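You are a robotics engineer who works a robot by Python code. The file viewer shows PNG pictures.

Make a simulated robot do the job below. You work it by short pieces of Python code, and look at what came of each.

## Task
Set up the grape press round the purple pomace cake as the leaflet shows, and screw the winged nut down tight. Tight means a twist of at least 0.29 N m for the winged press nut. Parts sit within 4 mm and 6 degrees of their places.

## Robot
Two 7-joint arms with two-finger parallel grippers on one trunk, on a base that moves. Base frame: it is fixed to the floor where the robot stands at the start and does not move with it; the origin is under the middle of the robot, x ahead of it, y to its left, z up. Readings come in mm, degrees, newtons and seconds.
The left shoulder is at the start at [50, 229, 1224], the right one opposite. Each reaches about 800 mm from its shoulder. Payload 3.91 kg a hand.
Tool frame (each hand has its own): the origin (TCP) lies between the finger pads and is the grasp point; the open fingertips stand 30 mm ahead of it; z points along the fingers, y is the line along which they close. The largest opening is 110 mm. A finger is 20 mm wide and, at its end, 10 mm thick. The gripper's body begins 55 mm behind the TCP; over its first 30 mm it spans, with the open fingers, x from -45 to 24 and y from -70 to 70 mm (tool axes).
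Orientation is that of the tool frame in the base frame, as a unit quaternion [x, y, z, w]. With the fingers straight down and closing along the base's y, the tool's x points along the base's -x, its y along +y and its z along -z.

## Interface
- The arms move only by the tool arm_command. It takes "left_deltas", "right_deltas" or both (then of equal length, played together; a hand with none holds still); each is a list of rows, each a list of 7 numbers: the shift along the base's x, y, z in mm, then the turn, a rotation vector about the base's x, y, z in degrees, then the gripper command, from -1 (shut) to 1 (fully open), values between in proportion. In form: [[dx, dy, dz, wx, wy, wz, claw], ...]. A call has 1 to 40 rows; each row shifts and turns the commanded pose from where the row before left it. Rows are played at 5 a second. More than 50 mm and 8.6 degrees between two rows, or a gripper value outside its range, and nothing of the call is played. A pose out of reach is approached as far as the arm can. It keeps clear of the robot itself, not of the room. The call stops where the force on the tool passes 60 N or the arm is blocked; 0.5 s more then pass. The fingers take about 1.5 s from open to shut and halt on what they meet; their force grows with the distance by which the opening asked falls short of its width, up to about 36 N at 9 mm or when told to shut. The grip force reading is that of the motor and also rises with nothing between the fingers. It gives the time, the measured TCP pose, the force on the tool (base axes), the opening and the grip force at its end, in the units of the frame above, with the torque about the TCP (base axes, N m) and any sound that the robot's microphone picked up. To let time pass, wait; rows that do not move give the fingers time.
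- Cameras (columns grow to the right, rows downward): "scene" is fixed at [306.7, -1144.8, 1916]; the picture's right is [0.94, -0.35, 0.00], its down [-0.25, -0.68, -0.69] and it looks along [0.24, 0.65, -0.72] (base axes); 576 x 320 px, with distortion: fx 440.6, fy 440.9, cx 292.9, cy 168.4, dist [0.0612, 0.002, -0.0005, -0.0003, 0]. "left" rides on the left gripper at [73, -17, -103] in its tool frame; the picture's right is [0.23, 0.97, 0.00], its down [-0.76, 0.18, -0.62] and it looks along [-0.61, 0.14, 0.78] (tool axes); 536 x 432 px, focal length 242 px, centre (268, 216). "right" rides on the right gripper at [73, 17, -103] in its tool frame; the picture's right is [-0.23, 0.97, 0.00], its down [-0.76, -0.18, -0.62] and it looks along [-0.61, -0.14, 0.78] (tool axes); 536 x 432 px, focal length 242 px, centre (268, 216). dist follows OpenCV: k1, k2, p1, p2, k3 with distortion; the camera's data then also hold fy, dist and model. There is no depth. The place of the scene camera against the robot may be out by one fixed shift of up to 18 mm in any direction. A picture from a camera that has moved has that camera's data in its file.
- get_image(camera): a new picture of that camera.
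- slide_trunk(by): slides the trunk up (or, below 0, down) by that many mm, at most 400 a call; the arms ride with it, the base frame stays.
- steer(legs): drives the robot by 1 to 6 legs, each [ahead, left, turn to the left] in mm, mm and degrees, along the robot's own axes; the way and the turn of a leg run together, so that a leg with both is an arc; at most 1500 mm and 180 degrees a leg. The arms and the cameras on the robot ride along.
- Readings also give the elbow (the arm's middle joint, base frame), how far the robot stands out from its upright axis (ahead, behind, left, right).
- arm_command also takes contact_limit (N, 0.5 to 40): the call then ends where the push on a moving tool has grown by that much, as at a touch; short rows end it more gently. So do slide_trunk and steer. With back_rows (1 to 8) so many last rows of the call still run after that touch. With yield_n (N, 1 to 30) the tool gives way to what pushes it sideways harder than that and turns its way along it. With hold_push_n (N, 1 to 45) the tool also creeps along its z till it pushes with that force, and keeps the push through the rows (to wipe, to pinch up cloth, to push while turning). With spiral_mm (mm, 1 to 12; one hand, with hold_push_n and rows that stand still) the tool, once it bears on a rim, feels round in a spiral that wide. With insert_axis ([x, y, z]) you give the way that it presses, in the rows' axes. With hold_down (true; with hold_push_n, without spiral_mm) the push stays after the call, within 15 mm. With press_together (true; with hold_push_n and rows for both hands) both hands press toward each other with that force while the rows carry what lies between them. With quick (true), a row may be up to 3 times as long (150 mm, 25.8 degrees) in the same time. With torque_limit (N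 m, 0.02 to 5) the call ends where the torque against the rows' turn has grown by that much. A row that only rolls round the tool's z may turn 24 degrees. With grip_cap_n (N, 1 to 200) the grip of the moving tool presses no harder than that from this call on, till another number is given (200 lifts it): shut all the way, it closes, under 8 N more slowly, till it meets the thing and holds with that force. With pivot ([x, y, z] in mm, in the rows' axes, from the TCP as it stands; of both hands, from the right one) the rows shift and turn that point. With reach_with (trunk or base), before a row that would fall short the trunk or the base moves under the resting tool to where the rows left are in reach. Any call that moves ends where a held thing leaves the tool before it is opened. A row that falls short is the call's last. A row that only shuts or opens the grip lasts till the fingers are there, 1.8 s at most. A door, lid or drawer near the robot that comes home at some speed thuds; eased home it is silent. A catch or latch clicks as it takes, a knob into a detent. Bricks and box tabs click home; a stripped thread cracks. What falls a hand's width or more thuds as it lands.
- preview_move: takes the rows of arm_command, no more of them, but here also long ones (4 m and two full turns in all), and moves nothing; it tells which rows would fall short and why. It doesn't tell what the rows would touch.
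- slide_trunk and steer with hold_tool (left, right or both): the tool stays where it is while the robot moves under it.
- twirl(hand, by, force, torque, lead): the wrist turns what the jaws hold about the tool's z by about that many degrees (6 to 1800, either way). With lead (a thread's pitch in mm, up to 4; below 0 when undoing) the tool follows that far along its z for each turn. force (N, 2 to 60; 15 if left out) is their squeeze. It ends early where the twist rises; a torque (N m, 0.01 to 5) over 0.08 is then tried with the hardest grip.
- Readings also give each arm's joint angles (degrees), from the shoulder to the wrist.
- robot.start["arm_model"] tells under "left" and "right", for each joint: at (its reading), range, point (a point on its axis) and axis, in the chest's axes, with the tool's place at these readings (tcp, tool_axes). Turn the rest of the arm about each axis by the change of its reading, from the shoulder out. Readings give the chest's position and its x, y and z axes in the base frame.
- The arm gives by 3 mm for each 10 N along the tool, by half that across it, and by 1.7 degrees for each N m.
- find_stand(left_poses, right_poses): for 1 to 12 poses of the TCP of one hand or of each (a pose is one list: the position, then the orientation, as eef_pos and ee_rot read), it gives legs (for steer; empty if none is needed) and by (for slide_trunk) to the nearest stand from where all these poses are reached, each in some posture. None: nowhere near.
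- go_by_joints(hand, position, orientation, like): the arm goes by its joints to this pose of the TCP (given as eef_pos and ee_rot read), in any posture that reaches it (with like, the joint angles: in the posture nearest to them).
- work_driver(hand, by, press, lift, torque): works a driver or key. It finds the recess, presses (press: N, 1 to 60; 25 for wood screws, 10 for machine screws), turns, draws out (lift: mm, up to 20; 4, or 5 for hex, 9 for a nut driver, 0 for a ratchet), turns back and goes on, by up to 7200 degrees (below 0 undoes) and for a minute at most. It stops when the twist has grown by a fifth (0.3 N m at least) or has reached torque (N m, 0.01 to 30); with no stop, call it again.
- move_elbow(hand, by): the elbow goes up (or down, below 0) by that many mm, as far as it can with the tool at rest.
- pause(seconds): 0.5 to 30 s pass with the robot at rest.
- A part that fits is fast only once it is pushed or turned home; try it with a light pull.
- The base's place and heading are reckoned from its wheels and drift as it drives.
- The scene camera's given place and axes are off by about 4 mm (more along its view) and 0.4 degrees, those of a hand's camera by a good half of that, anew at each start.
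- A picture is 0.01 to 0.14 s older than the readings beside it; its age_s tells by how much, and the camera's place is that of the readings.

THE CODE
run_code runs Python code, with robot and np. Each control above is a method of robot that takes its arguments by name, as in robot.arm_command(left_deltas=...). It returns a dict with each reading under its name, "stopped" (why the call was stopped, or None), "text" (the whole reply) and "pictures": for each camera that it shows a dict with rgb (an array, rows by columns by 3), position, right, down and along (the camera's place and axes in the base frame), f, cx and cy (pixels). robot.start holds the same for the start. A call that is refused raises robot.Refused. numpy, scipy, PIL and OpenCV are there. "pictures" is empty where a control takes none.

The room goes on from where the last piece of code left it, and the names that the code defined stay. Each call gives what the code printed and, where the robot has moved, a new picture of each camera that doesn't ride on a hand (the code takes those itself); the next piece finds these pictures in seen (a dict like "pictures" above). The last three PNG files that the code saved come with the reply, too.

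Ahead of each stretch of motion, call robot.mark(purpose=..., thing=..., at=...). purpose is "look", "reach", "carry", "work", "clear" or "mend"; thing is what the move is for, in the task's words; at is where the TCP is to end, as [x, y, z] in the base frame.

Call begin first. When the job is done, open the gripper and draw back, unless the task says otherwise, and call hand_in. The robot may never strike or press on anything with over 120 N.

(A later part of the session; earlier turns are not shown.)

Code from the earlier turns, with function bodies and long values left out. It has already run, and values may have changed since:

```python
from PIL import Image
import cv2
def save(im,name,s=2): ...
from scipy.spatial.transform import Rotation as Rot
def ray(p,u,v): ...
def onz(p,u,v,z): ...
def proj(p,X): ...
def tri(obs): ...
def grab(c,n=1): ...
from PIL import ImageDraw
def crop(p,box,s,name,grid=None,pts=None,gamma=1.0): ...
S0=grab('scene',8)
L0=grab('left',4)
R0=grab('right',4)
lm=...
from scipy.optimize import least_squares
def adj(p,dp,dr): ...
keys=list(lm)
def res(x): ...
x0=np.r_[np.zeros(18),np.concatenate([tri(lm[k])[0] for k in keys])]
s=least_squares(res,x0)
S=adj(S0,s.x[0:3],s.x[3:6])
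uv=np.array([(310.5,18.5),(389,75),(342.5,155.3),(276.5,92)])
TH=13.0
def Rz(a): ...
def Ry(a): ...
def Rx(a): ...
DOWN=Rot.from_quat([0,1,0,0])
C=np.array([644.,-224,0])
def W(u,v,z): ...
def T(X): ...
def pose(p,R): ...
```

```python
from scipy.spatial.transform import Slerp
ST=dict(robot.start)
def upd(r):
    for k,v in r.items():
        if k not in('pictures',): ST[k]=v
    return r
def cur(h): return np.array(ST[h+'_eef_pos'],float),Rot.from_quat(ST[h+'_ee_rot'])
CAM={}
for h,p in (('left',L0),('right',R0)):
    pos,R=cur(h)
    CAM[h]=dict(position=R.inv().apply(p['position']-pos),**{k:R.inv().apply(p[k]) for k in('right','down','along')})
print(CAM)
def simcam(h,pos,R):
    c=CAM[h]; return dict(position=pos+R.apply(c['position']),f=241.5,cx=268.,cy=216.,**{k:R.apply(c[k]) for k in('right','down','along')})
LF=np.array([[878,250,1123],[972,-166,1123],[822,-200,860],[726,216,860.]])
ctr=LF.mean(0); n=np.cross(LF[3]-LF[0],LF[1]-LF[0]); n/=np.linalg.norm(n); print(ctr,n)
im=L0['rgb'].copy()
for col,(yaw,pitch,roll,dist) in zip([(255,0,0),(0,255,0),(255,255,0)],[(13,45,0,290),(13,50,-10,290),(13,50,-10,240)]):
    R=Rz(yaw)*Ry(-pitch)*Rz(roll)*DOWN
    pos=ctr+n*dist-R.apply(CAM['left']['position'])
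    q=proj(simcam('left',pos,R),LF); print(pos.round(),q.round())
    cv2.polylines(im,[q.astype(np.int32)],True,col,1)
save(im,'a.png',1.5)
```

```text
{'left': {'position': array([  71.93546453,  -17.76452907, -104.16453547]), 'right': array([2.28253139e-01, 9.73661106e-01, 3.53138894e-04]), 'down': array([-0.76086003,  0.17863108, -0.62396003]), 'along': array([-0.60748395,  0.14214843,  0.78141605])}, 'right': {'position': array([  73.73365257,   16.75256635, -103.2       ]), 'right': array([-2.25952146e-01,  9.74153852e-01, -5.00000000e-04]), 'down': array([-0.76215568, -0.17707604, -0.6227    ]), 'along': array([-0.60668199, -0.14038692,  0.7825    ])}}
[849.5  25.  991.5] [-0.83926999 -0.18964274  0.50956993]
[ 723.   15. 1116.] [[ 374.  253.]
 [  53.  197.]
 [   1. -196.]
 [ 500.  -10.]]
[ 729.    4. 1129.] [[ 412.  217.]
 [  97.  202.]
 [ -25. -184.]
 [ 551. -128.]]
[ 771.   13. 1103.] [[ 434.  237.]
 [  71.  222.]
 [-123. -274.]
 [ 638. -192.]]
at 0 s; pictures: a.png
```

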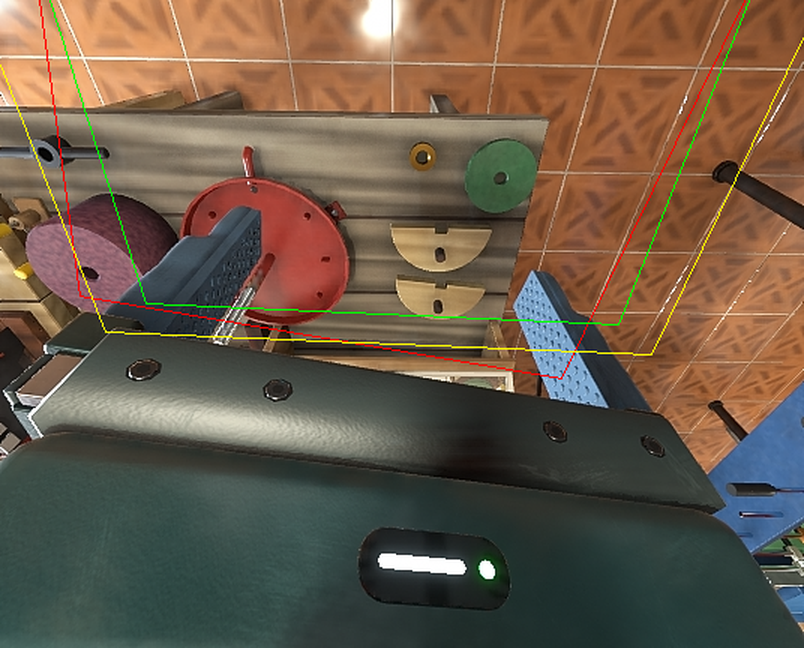

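```python
im=L0['rgb'].copy()
for col,(yaw,pitch,roll,dist,sh) in zip([(255,0,0),(0,255,0),(255,255,0)],[(8,37,-5,340,0),(5,37,-3,330,10),(8,40,-8,350,0)]):
    R=Rz(yaw)*Ry(-pitch)*Rz(roll)*DOWN
    pos=ctr+n*dist-R.apply(CAM['left']['position'])+Rz(TH).apply([0,sh,0])
    q=proj(simcam('left',pos,R),LF); print(pos.round(),q.round())
    cv2.polylines(im,[q.astype(np.int32)],True,col,1)
save(im,'a.png',1.5)
GR={'left':1.0,'right':1.0}
def g_of(w): return float(np.clip(w/55.-1,-1,1))
def mkrows(h,wps,step=40,ang=7.5,n=None,start=None,smooth=0):
    """wps: list of (pos,R,grip or None). rows along the polyline, corners rounded by smoothing"""
    p,R=start[:2] if start else cur(h); g=start[2] if start else GR[h]
    Ps=[np.array(p,float)];Rs=[R];Gs=[g];ts=[0]
    for w in wps:
        pp=Ps[-1] if w[0] is None else np.array(w[0],float); RR=Rs[-1] if w[1] is None else w[1]; gg=Gs[-1] if len(w)<3 or w[2] is None else w[2]
        dt=max(np.linalg.norm(pp-Ps[-1])/step,np.degrees((RR*Rs[-1].inv()).magnitude())/ang,1e-3)
        if len(w)>3: dt=max(dt,w[3])
        Ps.append(pp);Rs.append(RR);Gs.append(gg);ts.append(ts[-1]+dt)
    N=n or int(np.ceil(ts[-1]-1e-6)); t=np.linspace(0,ts[-1],N+1)
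    Ps=np.array(Ps); X=np.stack([np.interp(t,ts,Ps[:,i]) for i in range(3)],1)
    for _ in range(smooth): X[1:-1]=(X[:-2]+2*X[1:-1]+X[2:])/4
    Q=Slerp(ts,Rot.concatenate(Rs))(np.clip(t,0,ts[-1])); G=np.interp(t,ts,Gs)
    return [list(map(float,np.r_[X[i+1]-X[i],np.degrees((Q[i+1]*Q[i].inv()).as_rotvec()),G[i+1]])) for i in range(N)]
def brief(r,hs=('left','right')):
    print('stopped:',r.get('stopped'),'t',r.get('clock'))
    for h in hs:
        if h+'_eef_pos' in r:
            p,R=cur(h)
            print(' ',h,'T',T(p),'rot',(Rz(-TH)*R*DOWN.inv()).as_rotvec(degrees=True).round(1),'F',Rz(-TH).apply(r[h+'_contact_force']).round(1),'M',Rz(-TH).apply(r[h+'_wrist_torque']).round(2),'w',r[h+'_grip_width'],'gf',r[h+'_grip_force'],'q',np.round(r[h+'_joint angles']))
    known=set(robot.start)
    ex={k:v for k,v in r.items() if k not in known}
    if ex: print('  extra',ex)
def cmd(left=None,right=None,**kw):
    a={}
    if left: a['left_deltas']=left; GR['left']=left[-1][6]
    if right: a['right_deltas']=right; GR['right']=right[-1][6]
    r=upd(robot.arm_command(**a,**kw)); brief(r,[h for h,x in(('left',left),('right',right)) if x]); return r
def prev(left=None,right=None):
    a={}
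    if left: a['left_deltas']=left
    if right: a['right_deltas']=right
    r=robot.preview_move(**a); print(r['text']); return r
def mark(purpose,thing,at): robot.mark(purpose=purpose,thing=thing,at=[float(x) for x in at])
Rl=Rz(8)*Ry(-37)*Rz(-5)*DOWN; pl=ctr+n*340-Rl.apply(CAM['left']['position'])
prev(left=mkrows('left',[(pl,Rl)]))
```

```text
[ 683.  -11. 1126.] [[401. 263.]
 [123. 238.]
 [104.  -4.]
 [464.  30.]]
[ 689.   -3. 1120.] [[406. 269.]
 [121. 238.]
 [104.  -6.]
 [476.  25.]]
[ 677.  -17. 1137.] [[410. 243.]
 [139. 227.]
 [107. -11.]
 [474.  -1.]]
every row is in reach
at 0 s; pictures: scene, a.png
```

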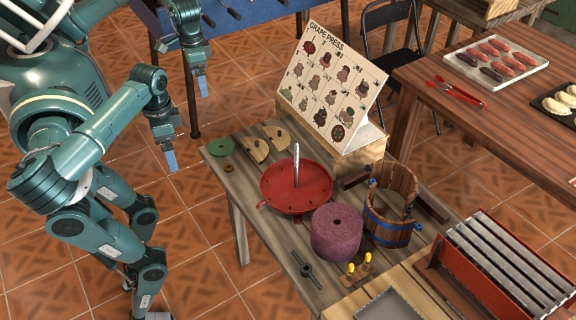

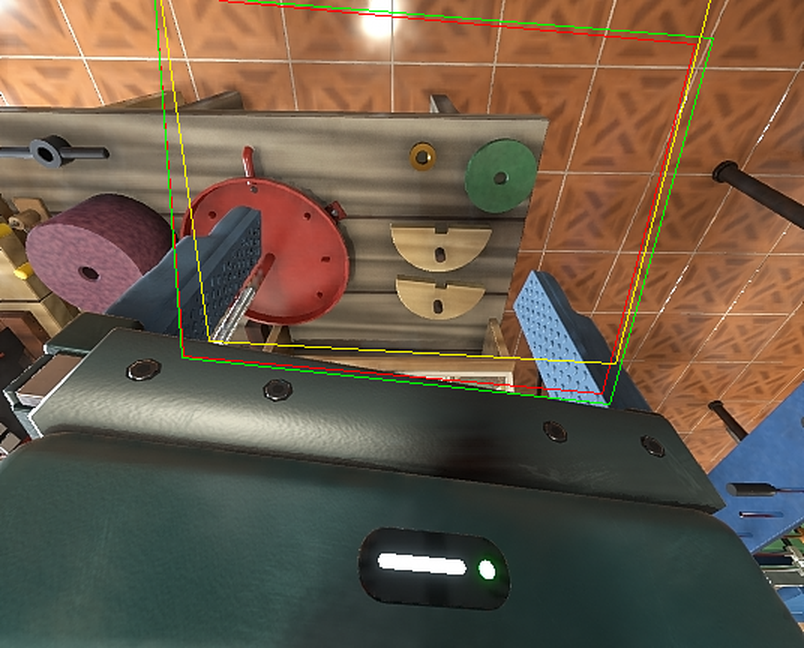

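```python
Rl=Rz(8)*Ry(-36)*Rz(-5)*DOWN; pl=ctr+n*330-Rl.apply(CAM['left']['position'])
mark('look','leaflet',pl)
r=cmd(left=mkrows('left',[(pl,Rl)]))
print(r['text'])
L1=grab('left',6)
save(L1['rgb'][::-1,::-1][150:,50:470].copy(),'a.png',4)
```

```text
stopped: None t 2.1
  left T [  95.   197.5 1118. ] rot [ -0.1 -36.   -9.8] F [-0.1 -0.3  0.6] M [-0.01  0.01  0.  ] w 110.2 gf 0.1 q [ 102.   -8. -109.   37.  -96.   66. -127.]
  extra {"left joints allow a turn about the tool's z of": [40.0, -300.0]}
clock: 2.1
left_eef_pos: [692.1, -10.2, 1118.0]
left_ee_rot: [-0.024, 0.951, 0.034, 0.307]
left_contact_force: [0.0, -0.3, 0.6]
left_wrist_torque: [-0.01, 0.01, 0.0]
left_grip_width: 110.2
left_grip_force: 0.1
left_joint angles: [101.7, -8.5, -109.3, 36.8, -96.0, 65.5, -127.1]
left_elbow: [348.4, 166.7, 1279.7]
right_eef_pos: [283.1, -306.0, 1178.3]
right_ee_rot: [0.001, 1.0, 0.0, 0.0]
right_contact_force: [-1.3, 0.6, 0.7]
right_wrist_torque: [0.0, -0.02, -0.02]
right_grip_width: 110.0
right_grip_force: 0.0
right_joint angles: [-1.8, 109.8, 27.1, 132.1, -58.6, 94.0, -131.6]
right_elbow: [72.2, -520.5, 1336.3]
left joints allow a turn about the tool's z of: [40.0, -300.0]
trunk travel left (down, up): [-444.0, 59.0]
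robot x, y, heading: [0.4, 2.1, 0.1]
stands out: [722.0, 295.0, 295.0, 589.0]
chest position: [0.5, -0.7, 1225.4]
chest axes: [[1.0, 0.0, 0.0001], [0.0, 1.0, -0.0001], [-0.0001, 0.0001, 1.0]]
at 2 s; pictures: scene, a.png
```

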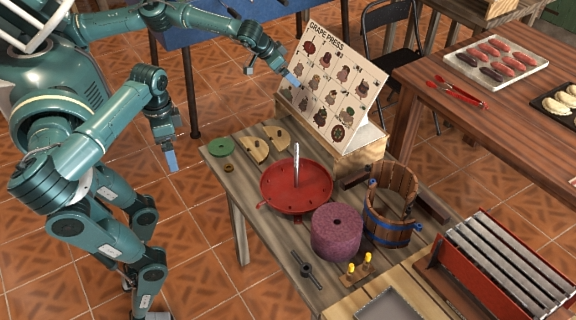

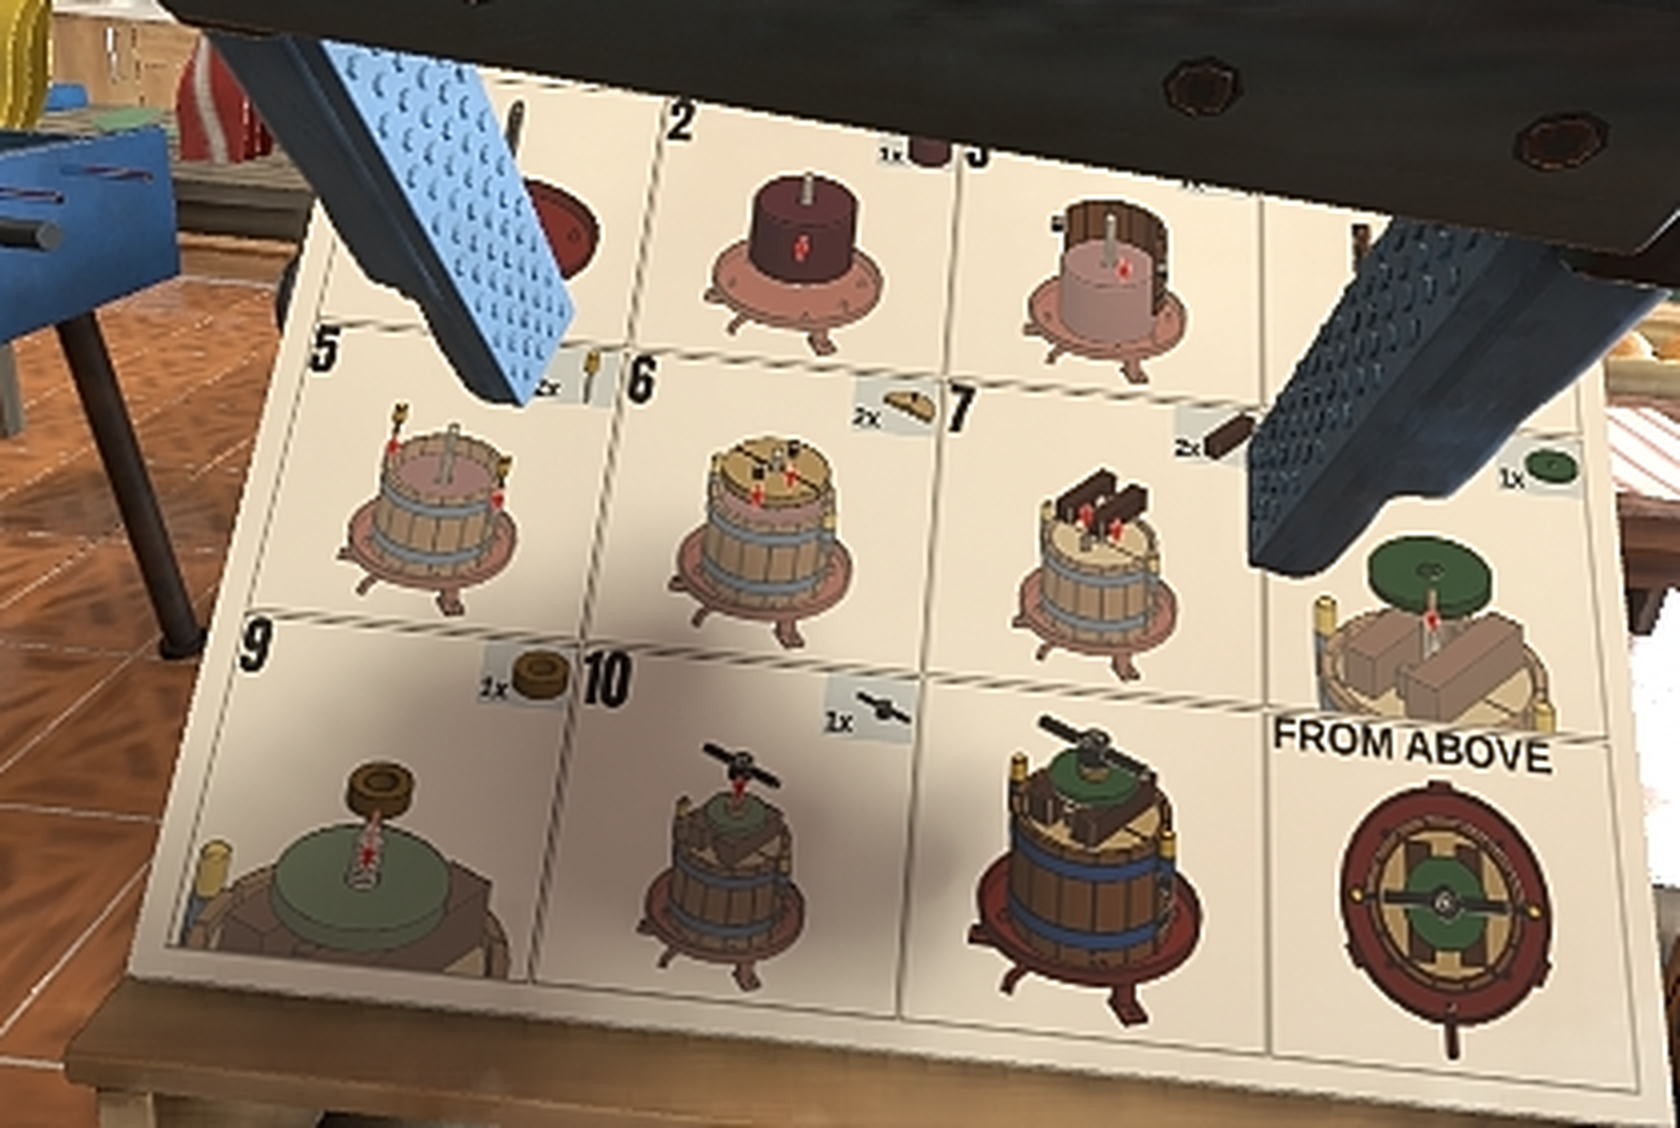

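```python
img=L1['rgb'][::-1,::-1][150:,50:470].copy()
src=np.float32([[320,318],[1585,437],[1638,1090],[167,945]])/4
dst=np.float32([[0,1],[4,1],[4,3],[0,3]])*np.float32([1,0.85])
H=cv2.getPerspectiveTransform(src,dst*600)
out=cv2.warpPerspective(img,H,(2400,1530),flags=cv2.INTER_LANCZOS4)
Image.fromarray(out[1020:,1200:]).resize((1560,663),Image.LANCZOS).save('a.png')
Image.fromarray(out[510:1020,600:]).save('b.png')
Image.fromarray(np.hstack([out[510:1020,:600],out[:510,600:1800]])).save('c.png')
```

```text
at 2 s; pictures: a.png, b.png, c.png
```

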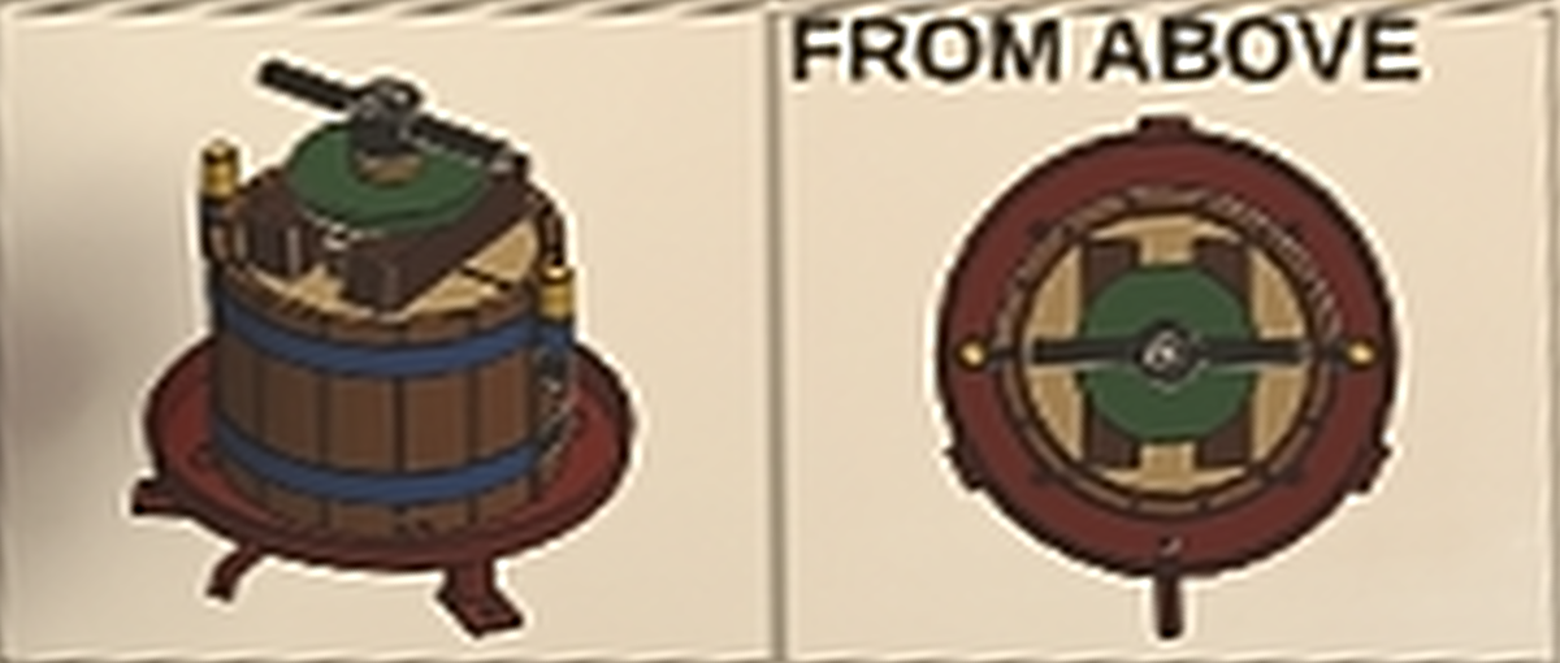

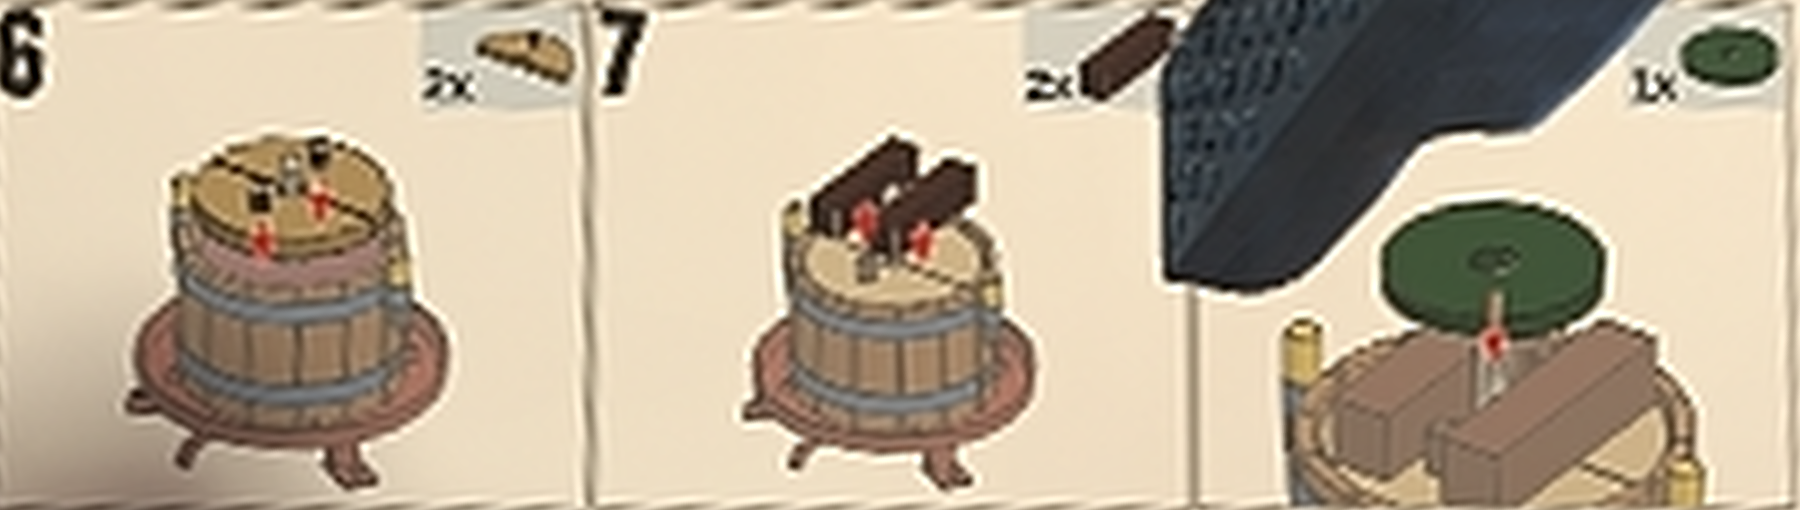

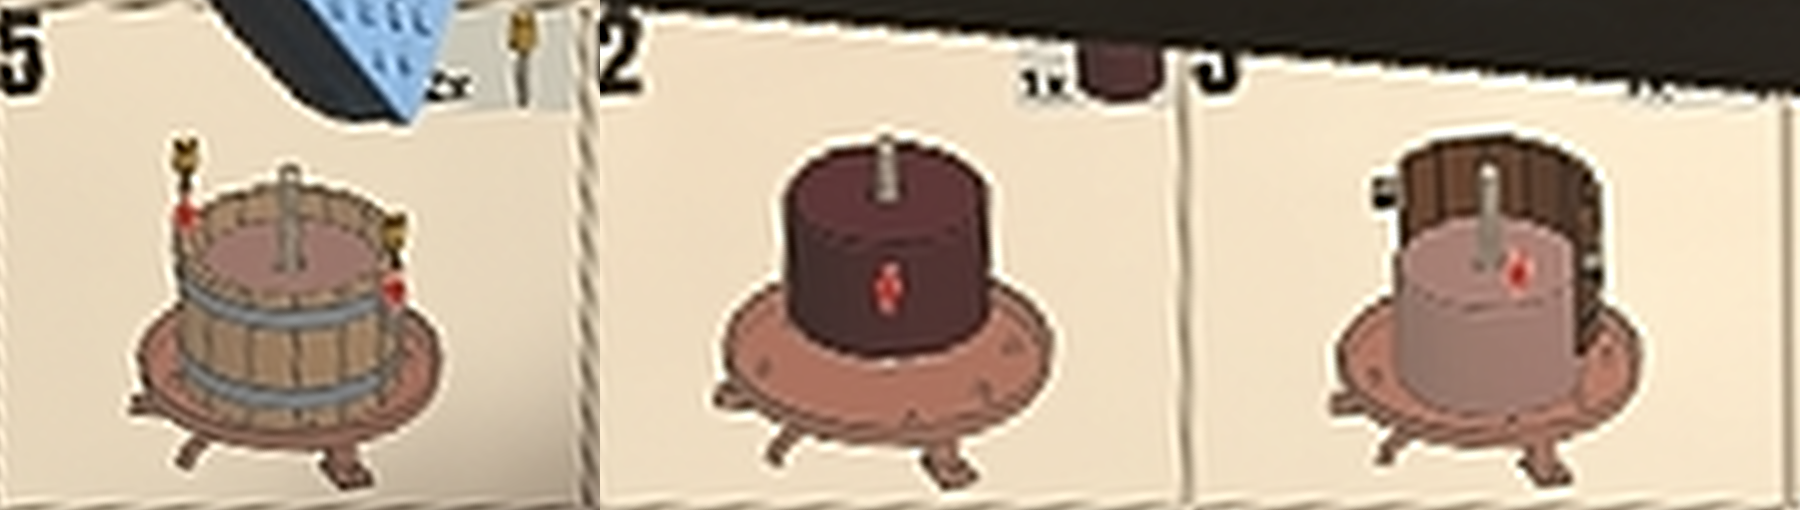

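```python
def ortho(p,z,ur,vr,s,name=None,grid=20,gamma=.8,circles=(),pts=()):
    # picture: up=+u, left=+v
    us=np.arange(ur[1],ur[0],-1/s); vs=np.arange(vr[1],vr[0],-1/s)
    V,U=np.meshgrid(vs,us)
    X=C+Rz(TH).apply(np.stack([U.ravel(),V.ravel(),np.full(U.size,z)],1))
    q=proj(p,X).astype(np.float32)
    q[(X-p['position'])@p['along']<=0]=-10
    a=cv2.remap(p['rgb'],q[:,0].reshape(U.shape),q[:,1].reshape(U.shape),cv2.INTER_CUBIC)
    a=(255*(a/255.)**gamma).astype(np.uint8)
    im=Image.fromarray(a); d=ImageDraw.Draw(im)
    xy=lambda u,v:((vr[1]-v)*s,(ur[1]-u)*s)
    if grid:
        gu=range(-(-ur[0]//grid)*grid,ur[1]+1,grid); gv=range(-(-vr[0]//grid)*grid,vr[1]+1,grid)
        for u in gu: d.text((2,xy(u,0)[1]-5),str(u),fill=(255,255,0))
        for v in gv:
            d.text((xy(0,v)[0]-8,2),str(v),fill=(255,255,0))
            for u in gu:
                x,y=xy(u,v); d.line([x-2,y,x+2,y],fill=(255,255,0)); d.line([x,y-2,x,y+2],fill=(255,255,0))
    for u,v,r_ in circles:
        x,y=xy(u,v); d.ellipse([x-r_*s,y-r_*s,x+r_*s,y+r_*s],outline=(0,255,255))
    for u,v in pts:
        x,y=xy(u,v); d.ellipse([x-2,y-2,x+2,y+2],fill=(0,255,255))
    if name: im.save(name)
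    return im
ortho(S,766,(-220,420),(-450,420),1.8,'a.png',50)
ortho(L0,778,(-220,200),(-400,420),2,'b.png',50)
ortho(S,885,(-120,330),(-430,-50),3,'c.png',20)
```

```text
at 2 s; pictures: a.png, b.png, c.png
```

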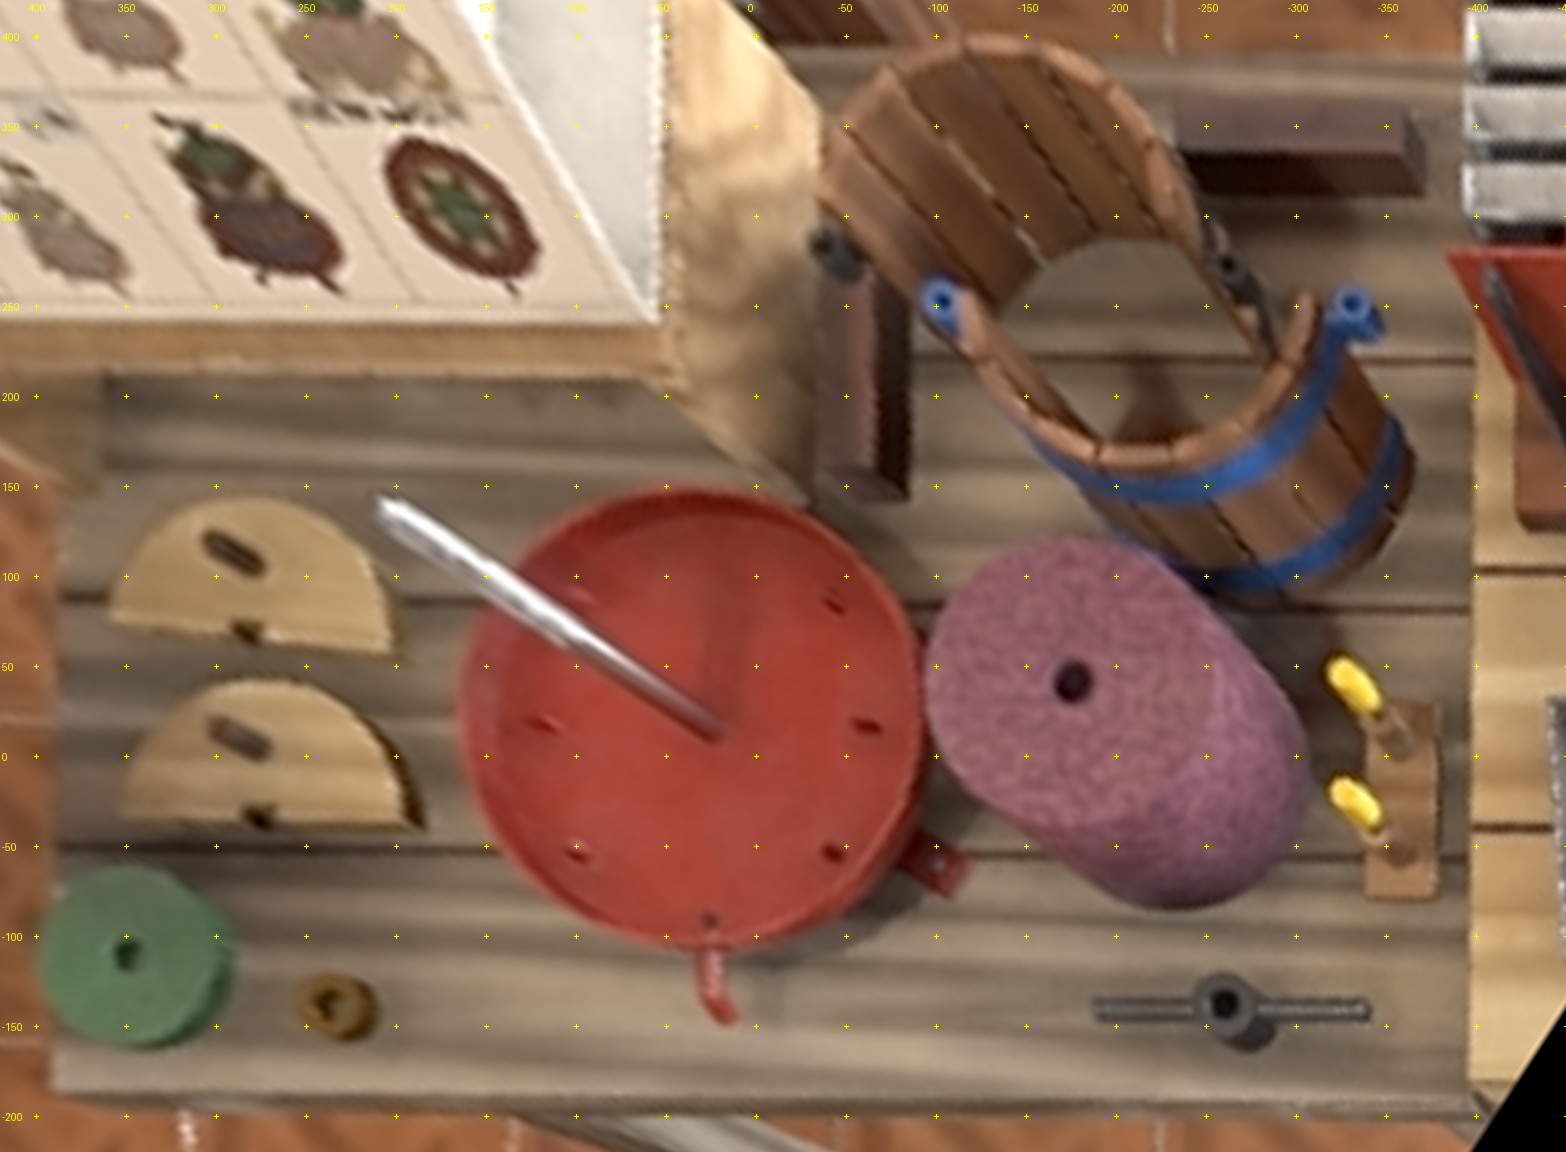

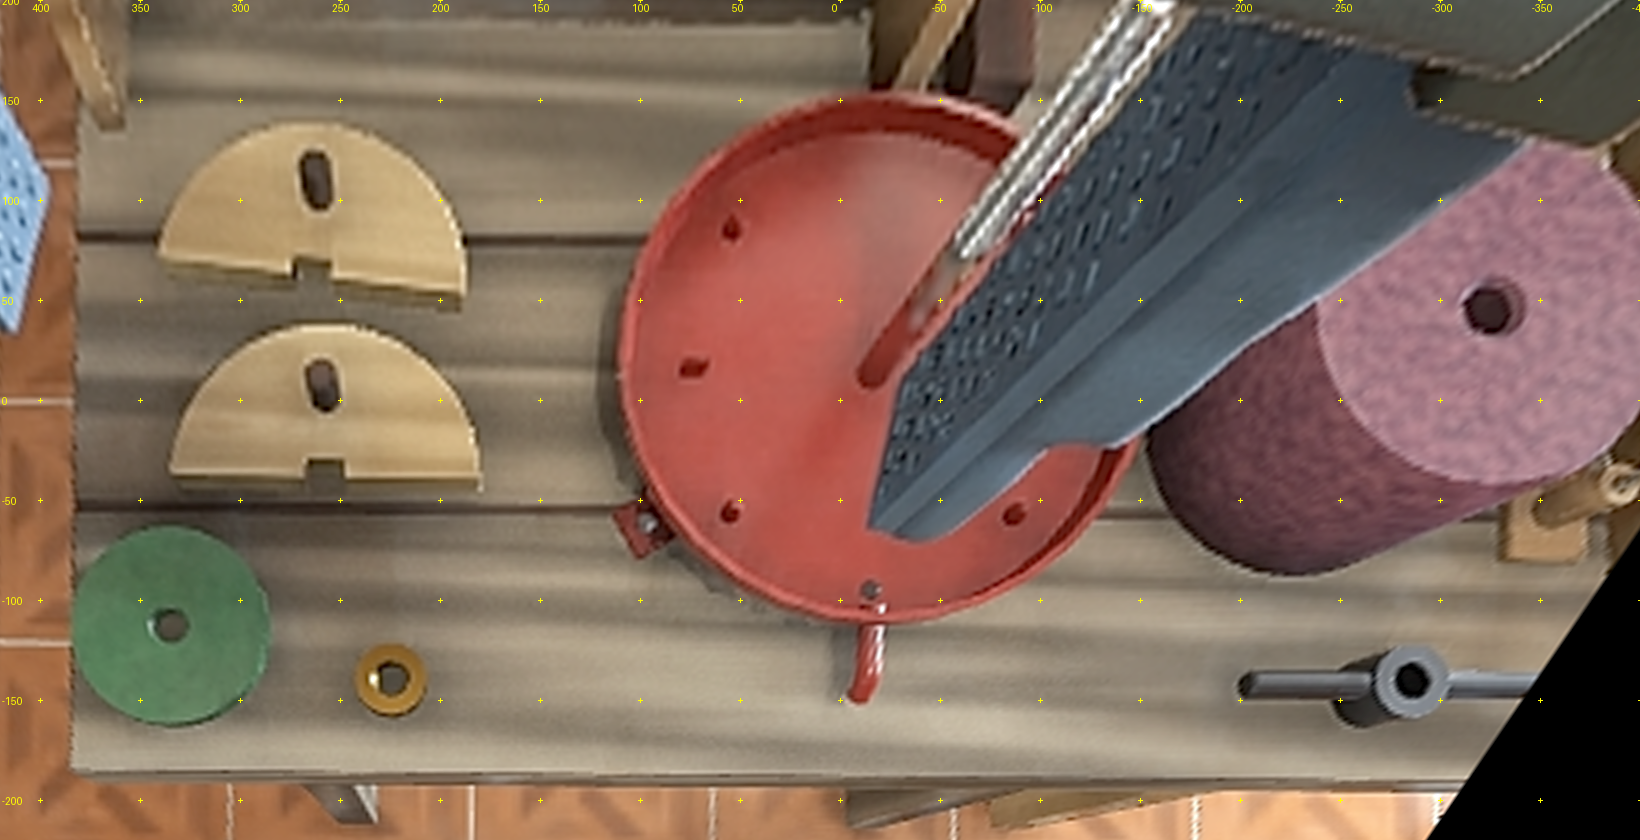

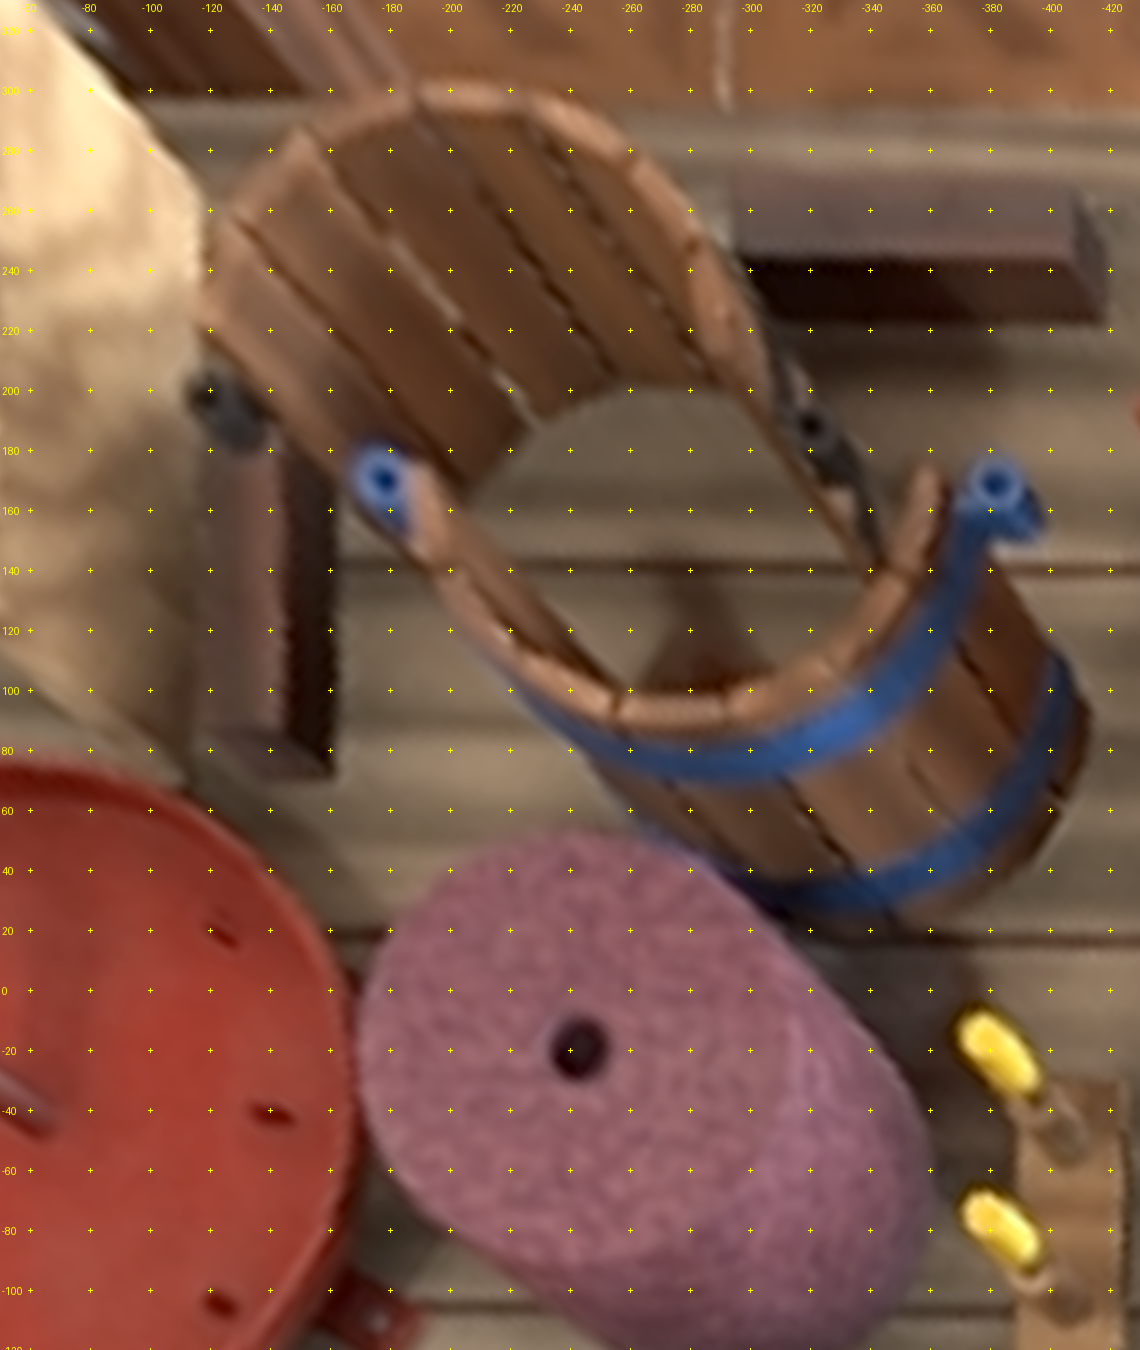

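```python
TH=12.5
o,d=ray(S,296,142); t=((C-o)[:2]@d[:2])/(d[:2]@d[:2]); print('spindle top',T(o+d*t))
for nm,(u,v,y) in dict(rknee=(165,272,-100),rfoot=(170,315,-100),chest=(110,92,0)).items():
    o,d=ray(S,u,v); print(nm,(o+d*(y-o[1])/d[1]).round())
def HR(yaw=0,ru=0,rv=0): # hand orientation in table frame: yaw, then lean about u, about v
    return Rz(TH)*Ry(rv)*Rx(ru)*Rz(yaw)*DOWN
def fs(**k):
    r=robot.find_stand(**k); 
    legs=r.get('legs')
    print(r['text'].replace('\n',' '), T([legs[0][0],legs[0][1],0]) if legs else '')
for uu in [100,150,200,250,300]:
    fs(left_poses=[pose(W(uu,50,900),HR(90))],right_poses=[pose(W(uu,-250,900),HR(-90))])
Lp=[pose(W(-11,-155,872),HR(90,-20)),pose(W(0,79,1130),HR(90,-20)),pose(W(0,79,905),HR(90,-20))]
Rp=[pose(W(-11,-315,872),HR(-90,28)),pose(W(0,-81,1130),HR(-90,28)),pose(W(292,-207,870),HR(-90)),pose(W(80,0,905),HR(-90)),pose(W(-80,0,905),HR(-90))]
fs(left_poses=Lp,right_poses=Rp)
fs(left_poses=Lp,right_poses=Rp+[pose(W(325,-310,800),HR(-90))])
```

```text
spindle top [ -0.    0.  999.7]
rknee [ 134. -100.  353.]
rfoot [  86. -100.   14.]
chest [ 165.    0. 1152.]
legs: [[300.0, -300.0, 0.0]] by: -200.0 [-3.523e+02  3.000e-01  0.000e+00]
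legs: [[300.0, -375.0, 0.0], [0.0, 0.0, 15.0]] by: -100.0 [-368.5  -73.     0. ]
legs: [[300.0, -300.0, 0.0], [0.0, 0.0, 15.0]] by: -200.0 [-3.523e+02  3.000e-01  0.000e+00]
legs: None by: None 
legs: None by: None 
legs: [[300.0, -375.0, 0.0], [0.0, 0.0, 30.0]] by: -200.0 [-368.5  -73.     0. ]
legs: [[300.0, -375.0, 0.0], [0.0, 0.0, 30.0]] by: -200.0 [-368.5  -73.     0. ]
at 2 s; pictures: scene
```

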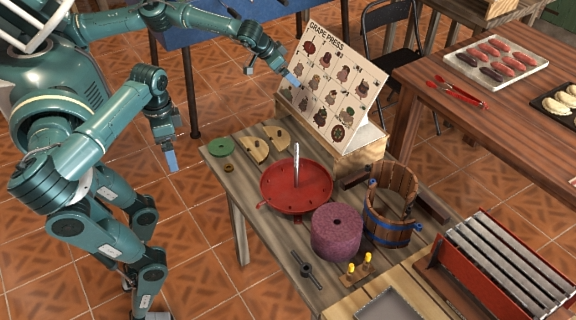

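```python
B=W(-376,-70,0); hd=30.0
tgt=W(-25,-20,1205); Rt=HR(60)
pl=Rz(-hd).apply(tgt-B); Rl=Rz(-hd)*Rt
rows=mkrows('left',[(pl,Rl)])
print(pl); r=prev(left=rows)
assert 'every row' in r['text']
mark('reach','pomace cake',pl)
cmd(left=rows)
th=np.radians(hd); V=np.array([[np.sin(th)/th,-(1-np.cos(th))/th],[(1-np.cos(th))/th,np.sin(th)/th]])
a,l=np.linalg.solve(V,B[:2]-np.array(ST['robot x, y, heading'][:2])); print(B,a,l)
mark('reach','pomace cake',tgt)
r=upd(robot.steer(legs=[[float(a),float(l),hd]])); print(r['text']); brief(r)
L2=grab('left',4);R2=grab('right',4)
crop(L2,(0,0,536,290),3,'a.png',20);crop(R2,(0,0,536,290),3,'b.png',20)
```

```text
[ 349.78993969  -57.86188809 1205.        ]
every row is in reach
stopped: None t 4.4
  left T [-250.4  227.7 1206.7] rot [ 0.1 -0.  30.3] F [0.6 0.4 0.4] M [0.   0.02 0.  ] w 110.2 gf 0.1 q [122.   6. -92.  93. -58.  90. -51.]
  extra {"left joints allow a turn about the tool's z of": [130.0, -260.0]}
[ 292.0634743  -373.72201534    0.        ] 186.57942055552707 -443.55369921101897
clock: 12.8
left_eef_pos: [606.5, -241.3, 1206.7]
left_ee_rot: [-0.577, 0.816, 0.002, -0.003]
left_contact_force: [-0.2, -0.1, 0.0]
left_wrist_torque: [0.0, -0.02, 0.02]
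left_grip_width: 110.2
left_grip_force: 0.1
left_joint angles: [121.6, 5.8, -92.0, 92.5, -58.3, 90.2, -51.2]
left_elbow: [432.4, 3.5, 1389.0]
right_eef_pos: [663.5, -493.3, 1179.4]
right_ee_rot: [-0.242, 0.97, 0.001, -0.001]
right_contact_force: [-0.6, -0.1, 0.3]
right_wrist_torque: [0.01, -0.02, 0.02]
right_grip_width: 110.0
right_grip_force: 0.2
right_joint angles: [-1.8, 109.8, 27.1, 132.1, -58.6, 94.0, -131.6]
right_elbow: [574.6, -778.9, 1337.7]
trunk travel left (down, up): [-444.0, 59.0]
robot x, y, heading: [268.6, -355.6, 28.2]
stands out: [407.0, 295.0, 295.0, 589.0]
chest position: [269.8, -355.2, 1224.9]
chest axes: [[0.8834, 0.4687, 0.0], [-0.4687, 0.8834, 0.0], [0.0, 0.0, 1.0]]
stops so far: 1
stopped in leg 1: the robot was blocked (the scanner: something stands in the base's way); the commanded pose is now the measured one
stopped: stopped in leg 1: the robot was blocked (the scanner: something stands in the base's way); the commanded pose is now the measured one t 12.8
  left T [ -40.4   -8.8 1206.7] rot [ 0.3  0.3 58. ] F [-0.2 -0.1  0. ] M [-0.   -0.02  0.02] w 110.2 gf 0.1 q [122.   6. -92.  92. -58.  90. -51.]
  right T [ -39.2 -267.1 1179.4] rot [ 0.1  0.1 15.5] F [-0.6  0.   0.3] M [ 0.01 -0.02  0.02] w 110.0 gf 0.2 q [  -2.  110.   27.  132.  -59.   94. -132.]
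  extra {'stops so far': 1, 'stopped in leg 1': "the robot was blocked (the scanner: something stands in the base's way); the commanded pose is now the measured one"}
at 13 s; pictures: scene, a.png, b.png
```

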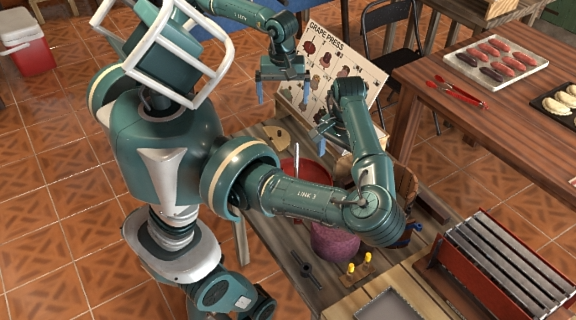

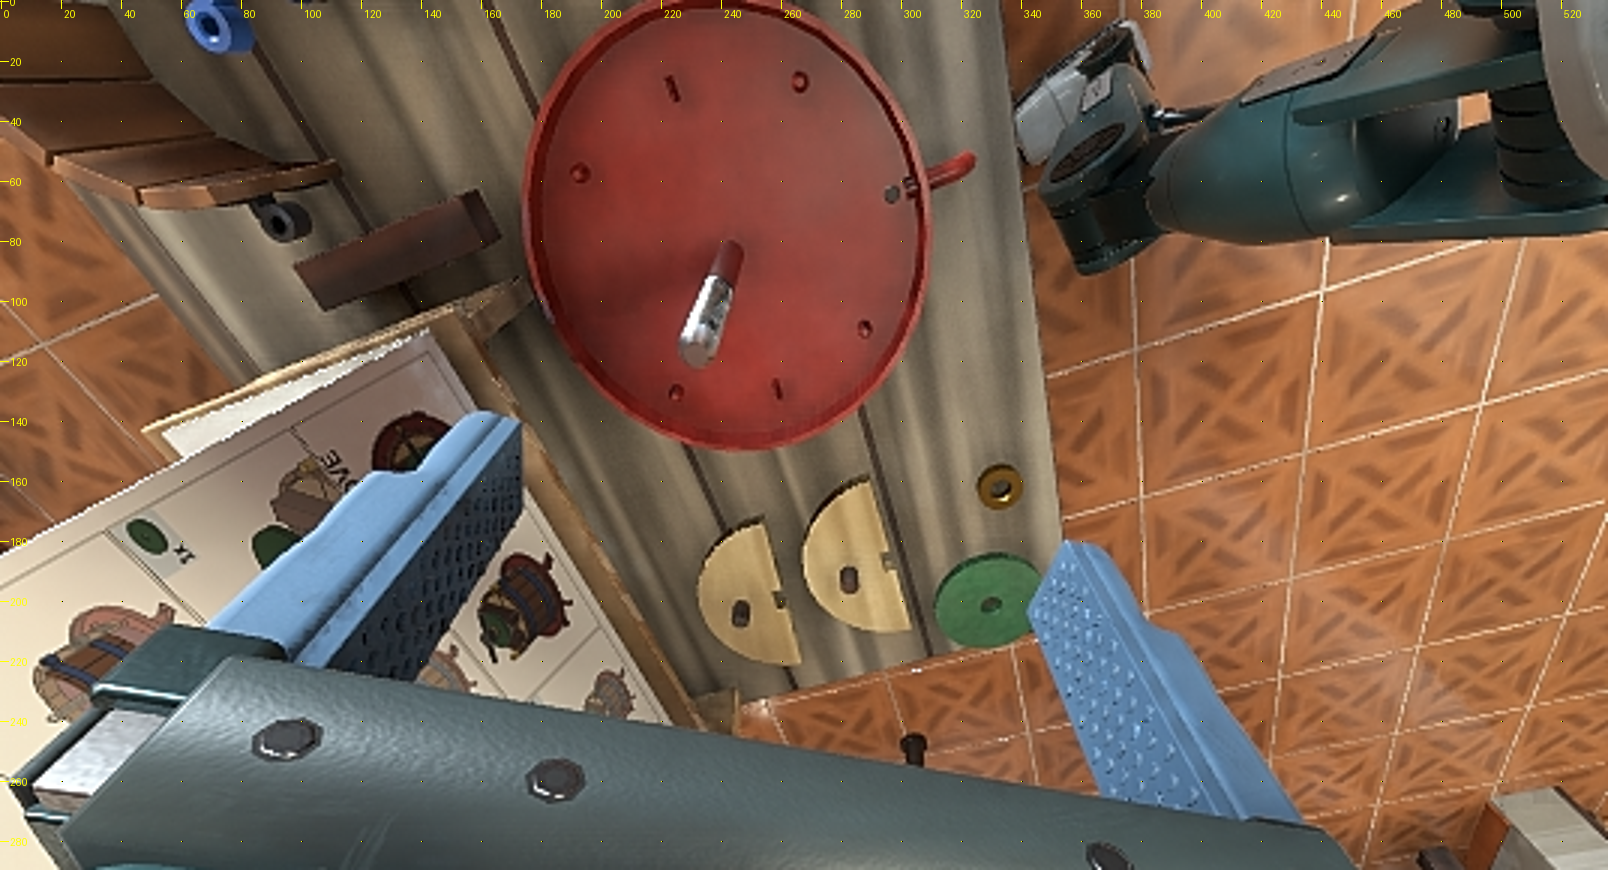

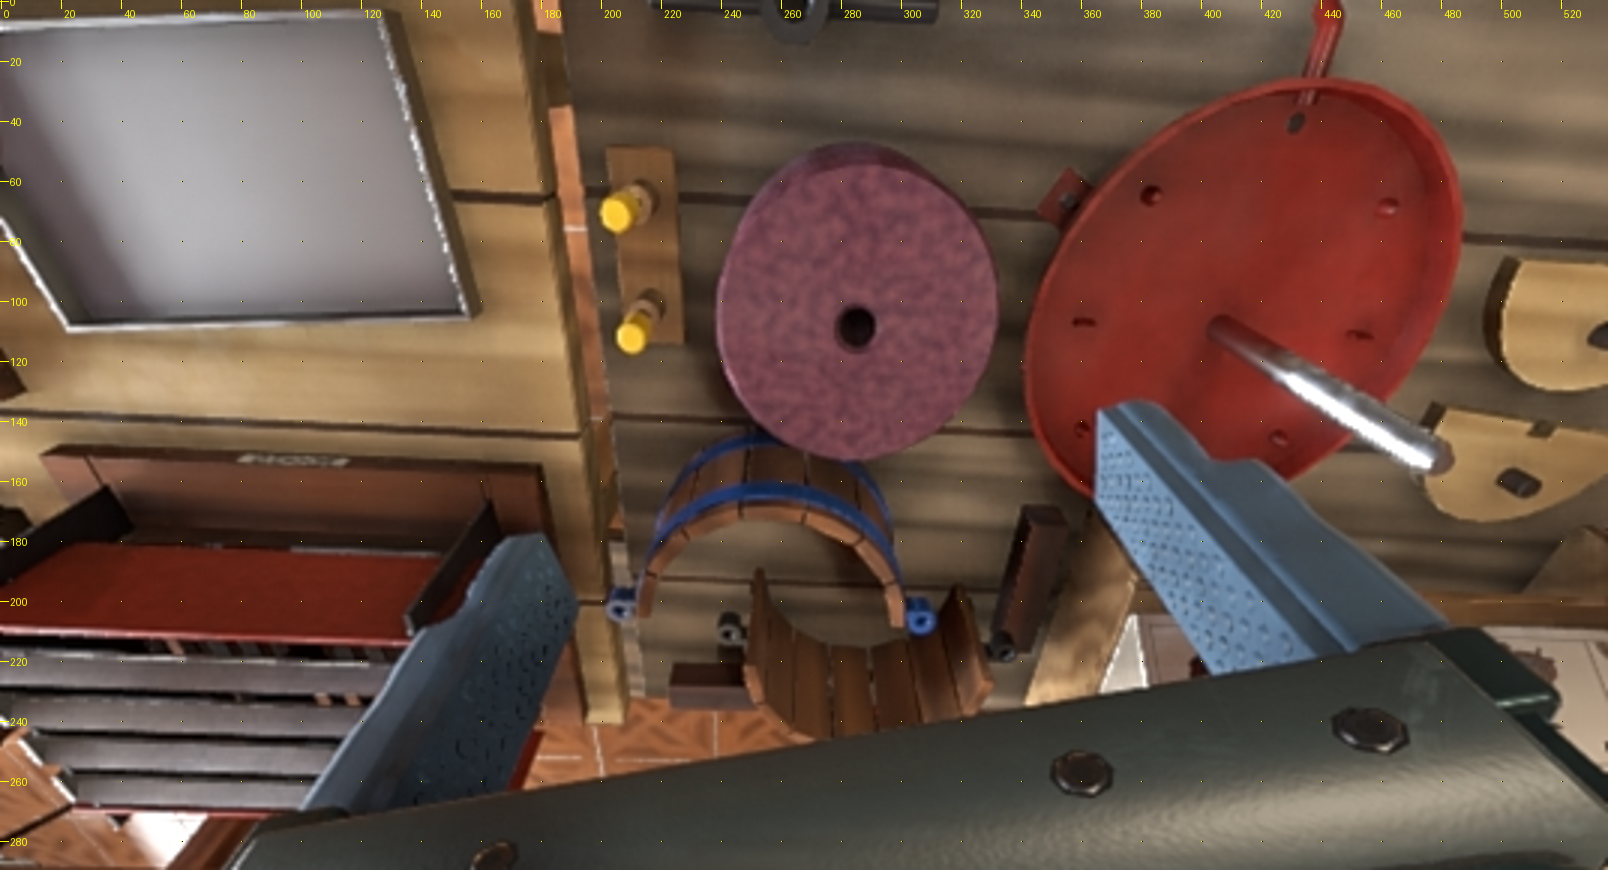

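```python
crop(L2,(165,0,345,175),8,'a.png',10);crop(R2,(335,15,500,170),8,'b.png',10);crop(R2,(190,40,365,250),6,'c.png',10)
```

```text
at 13 s; pictures: a.png, b.png, c.png
```

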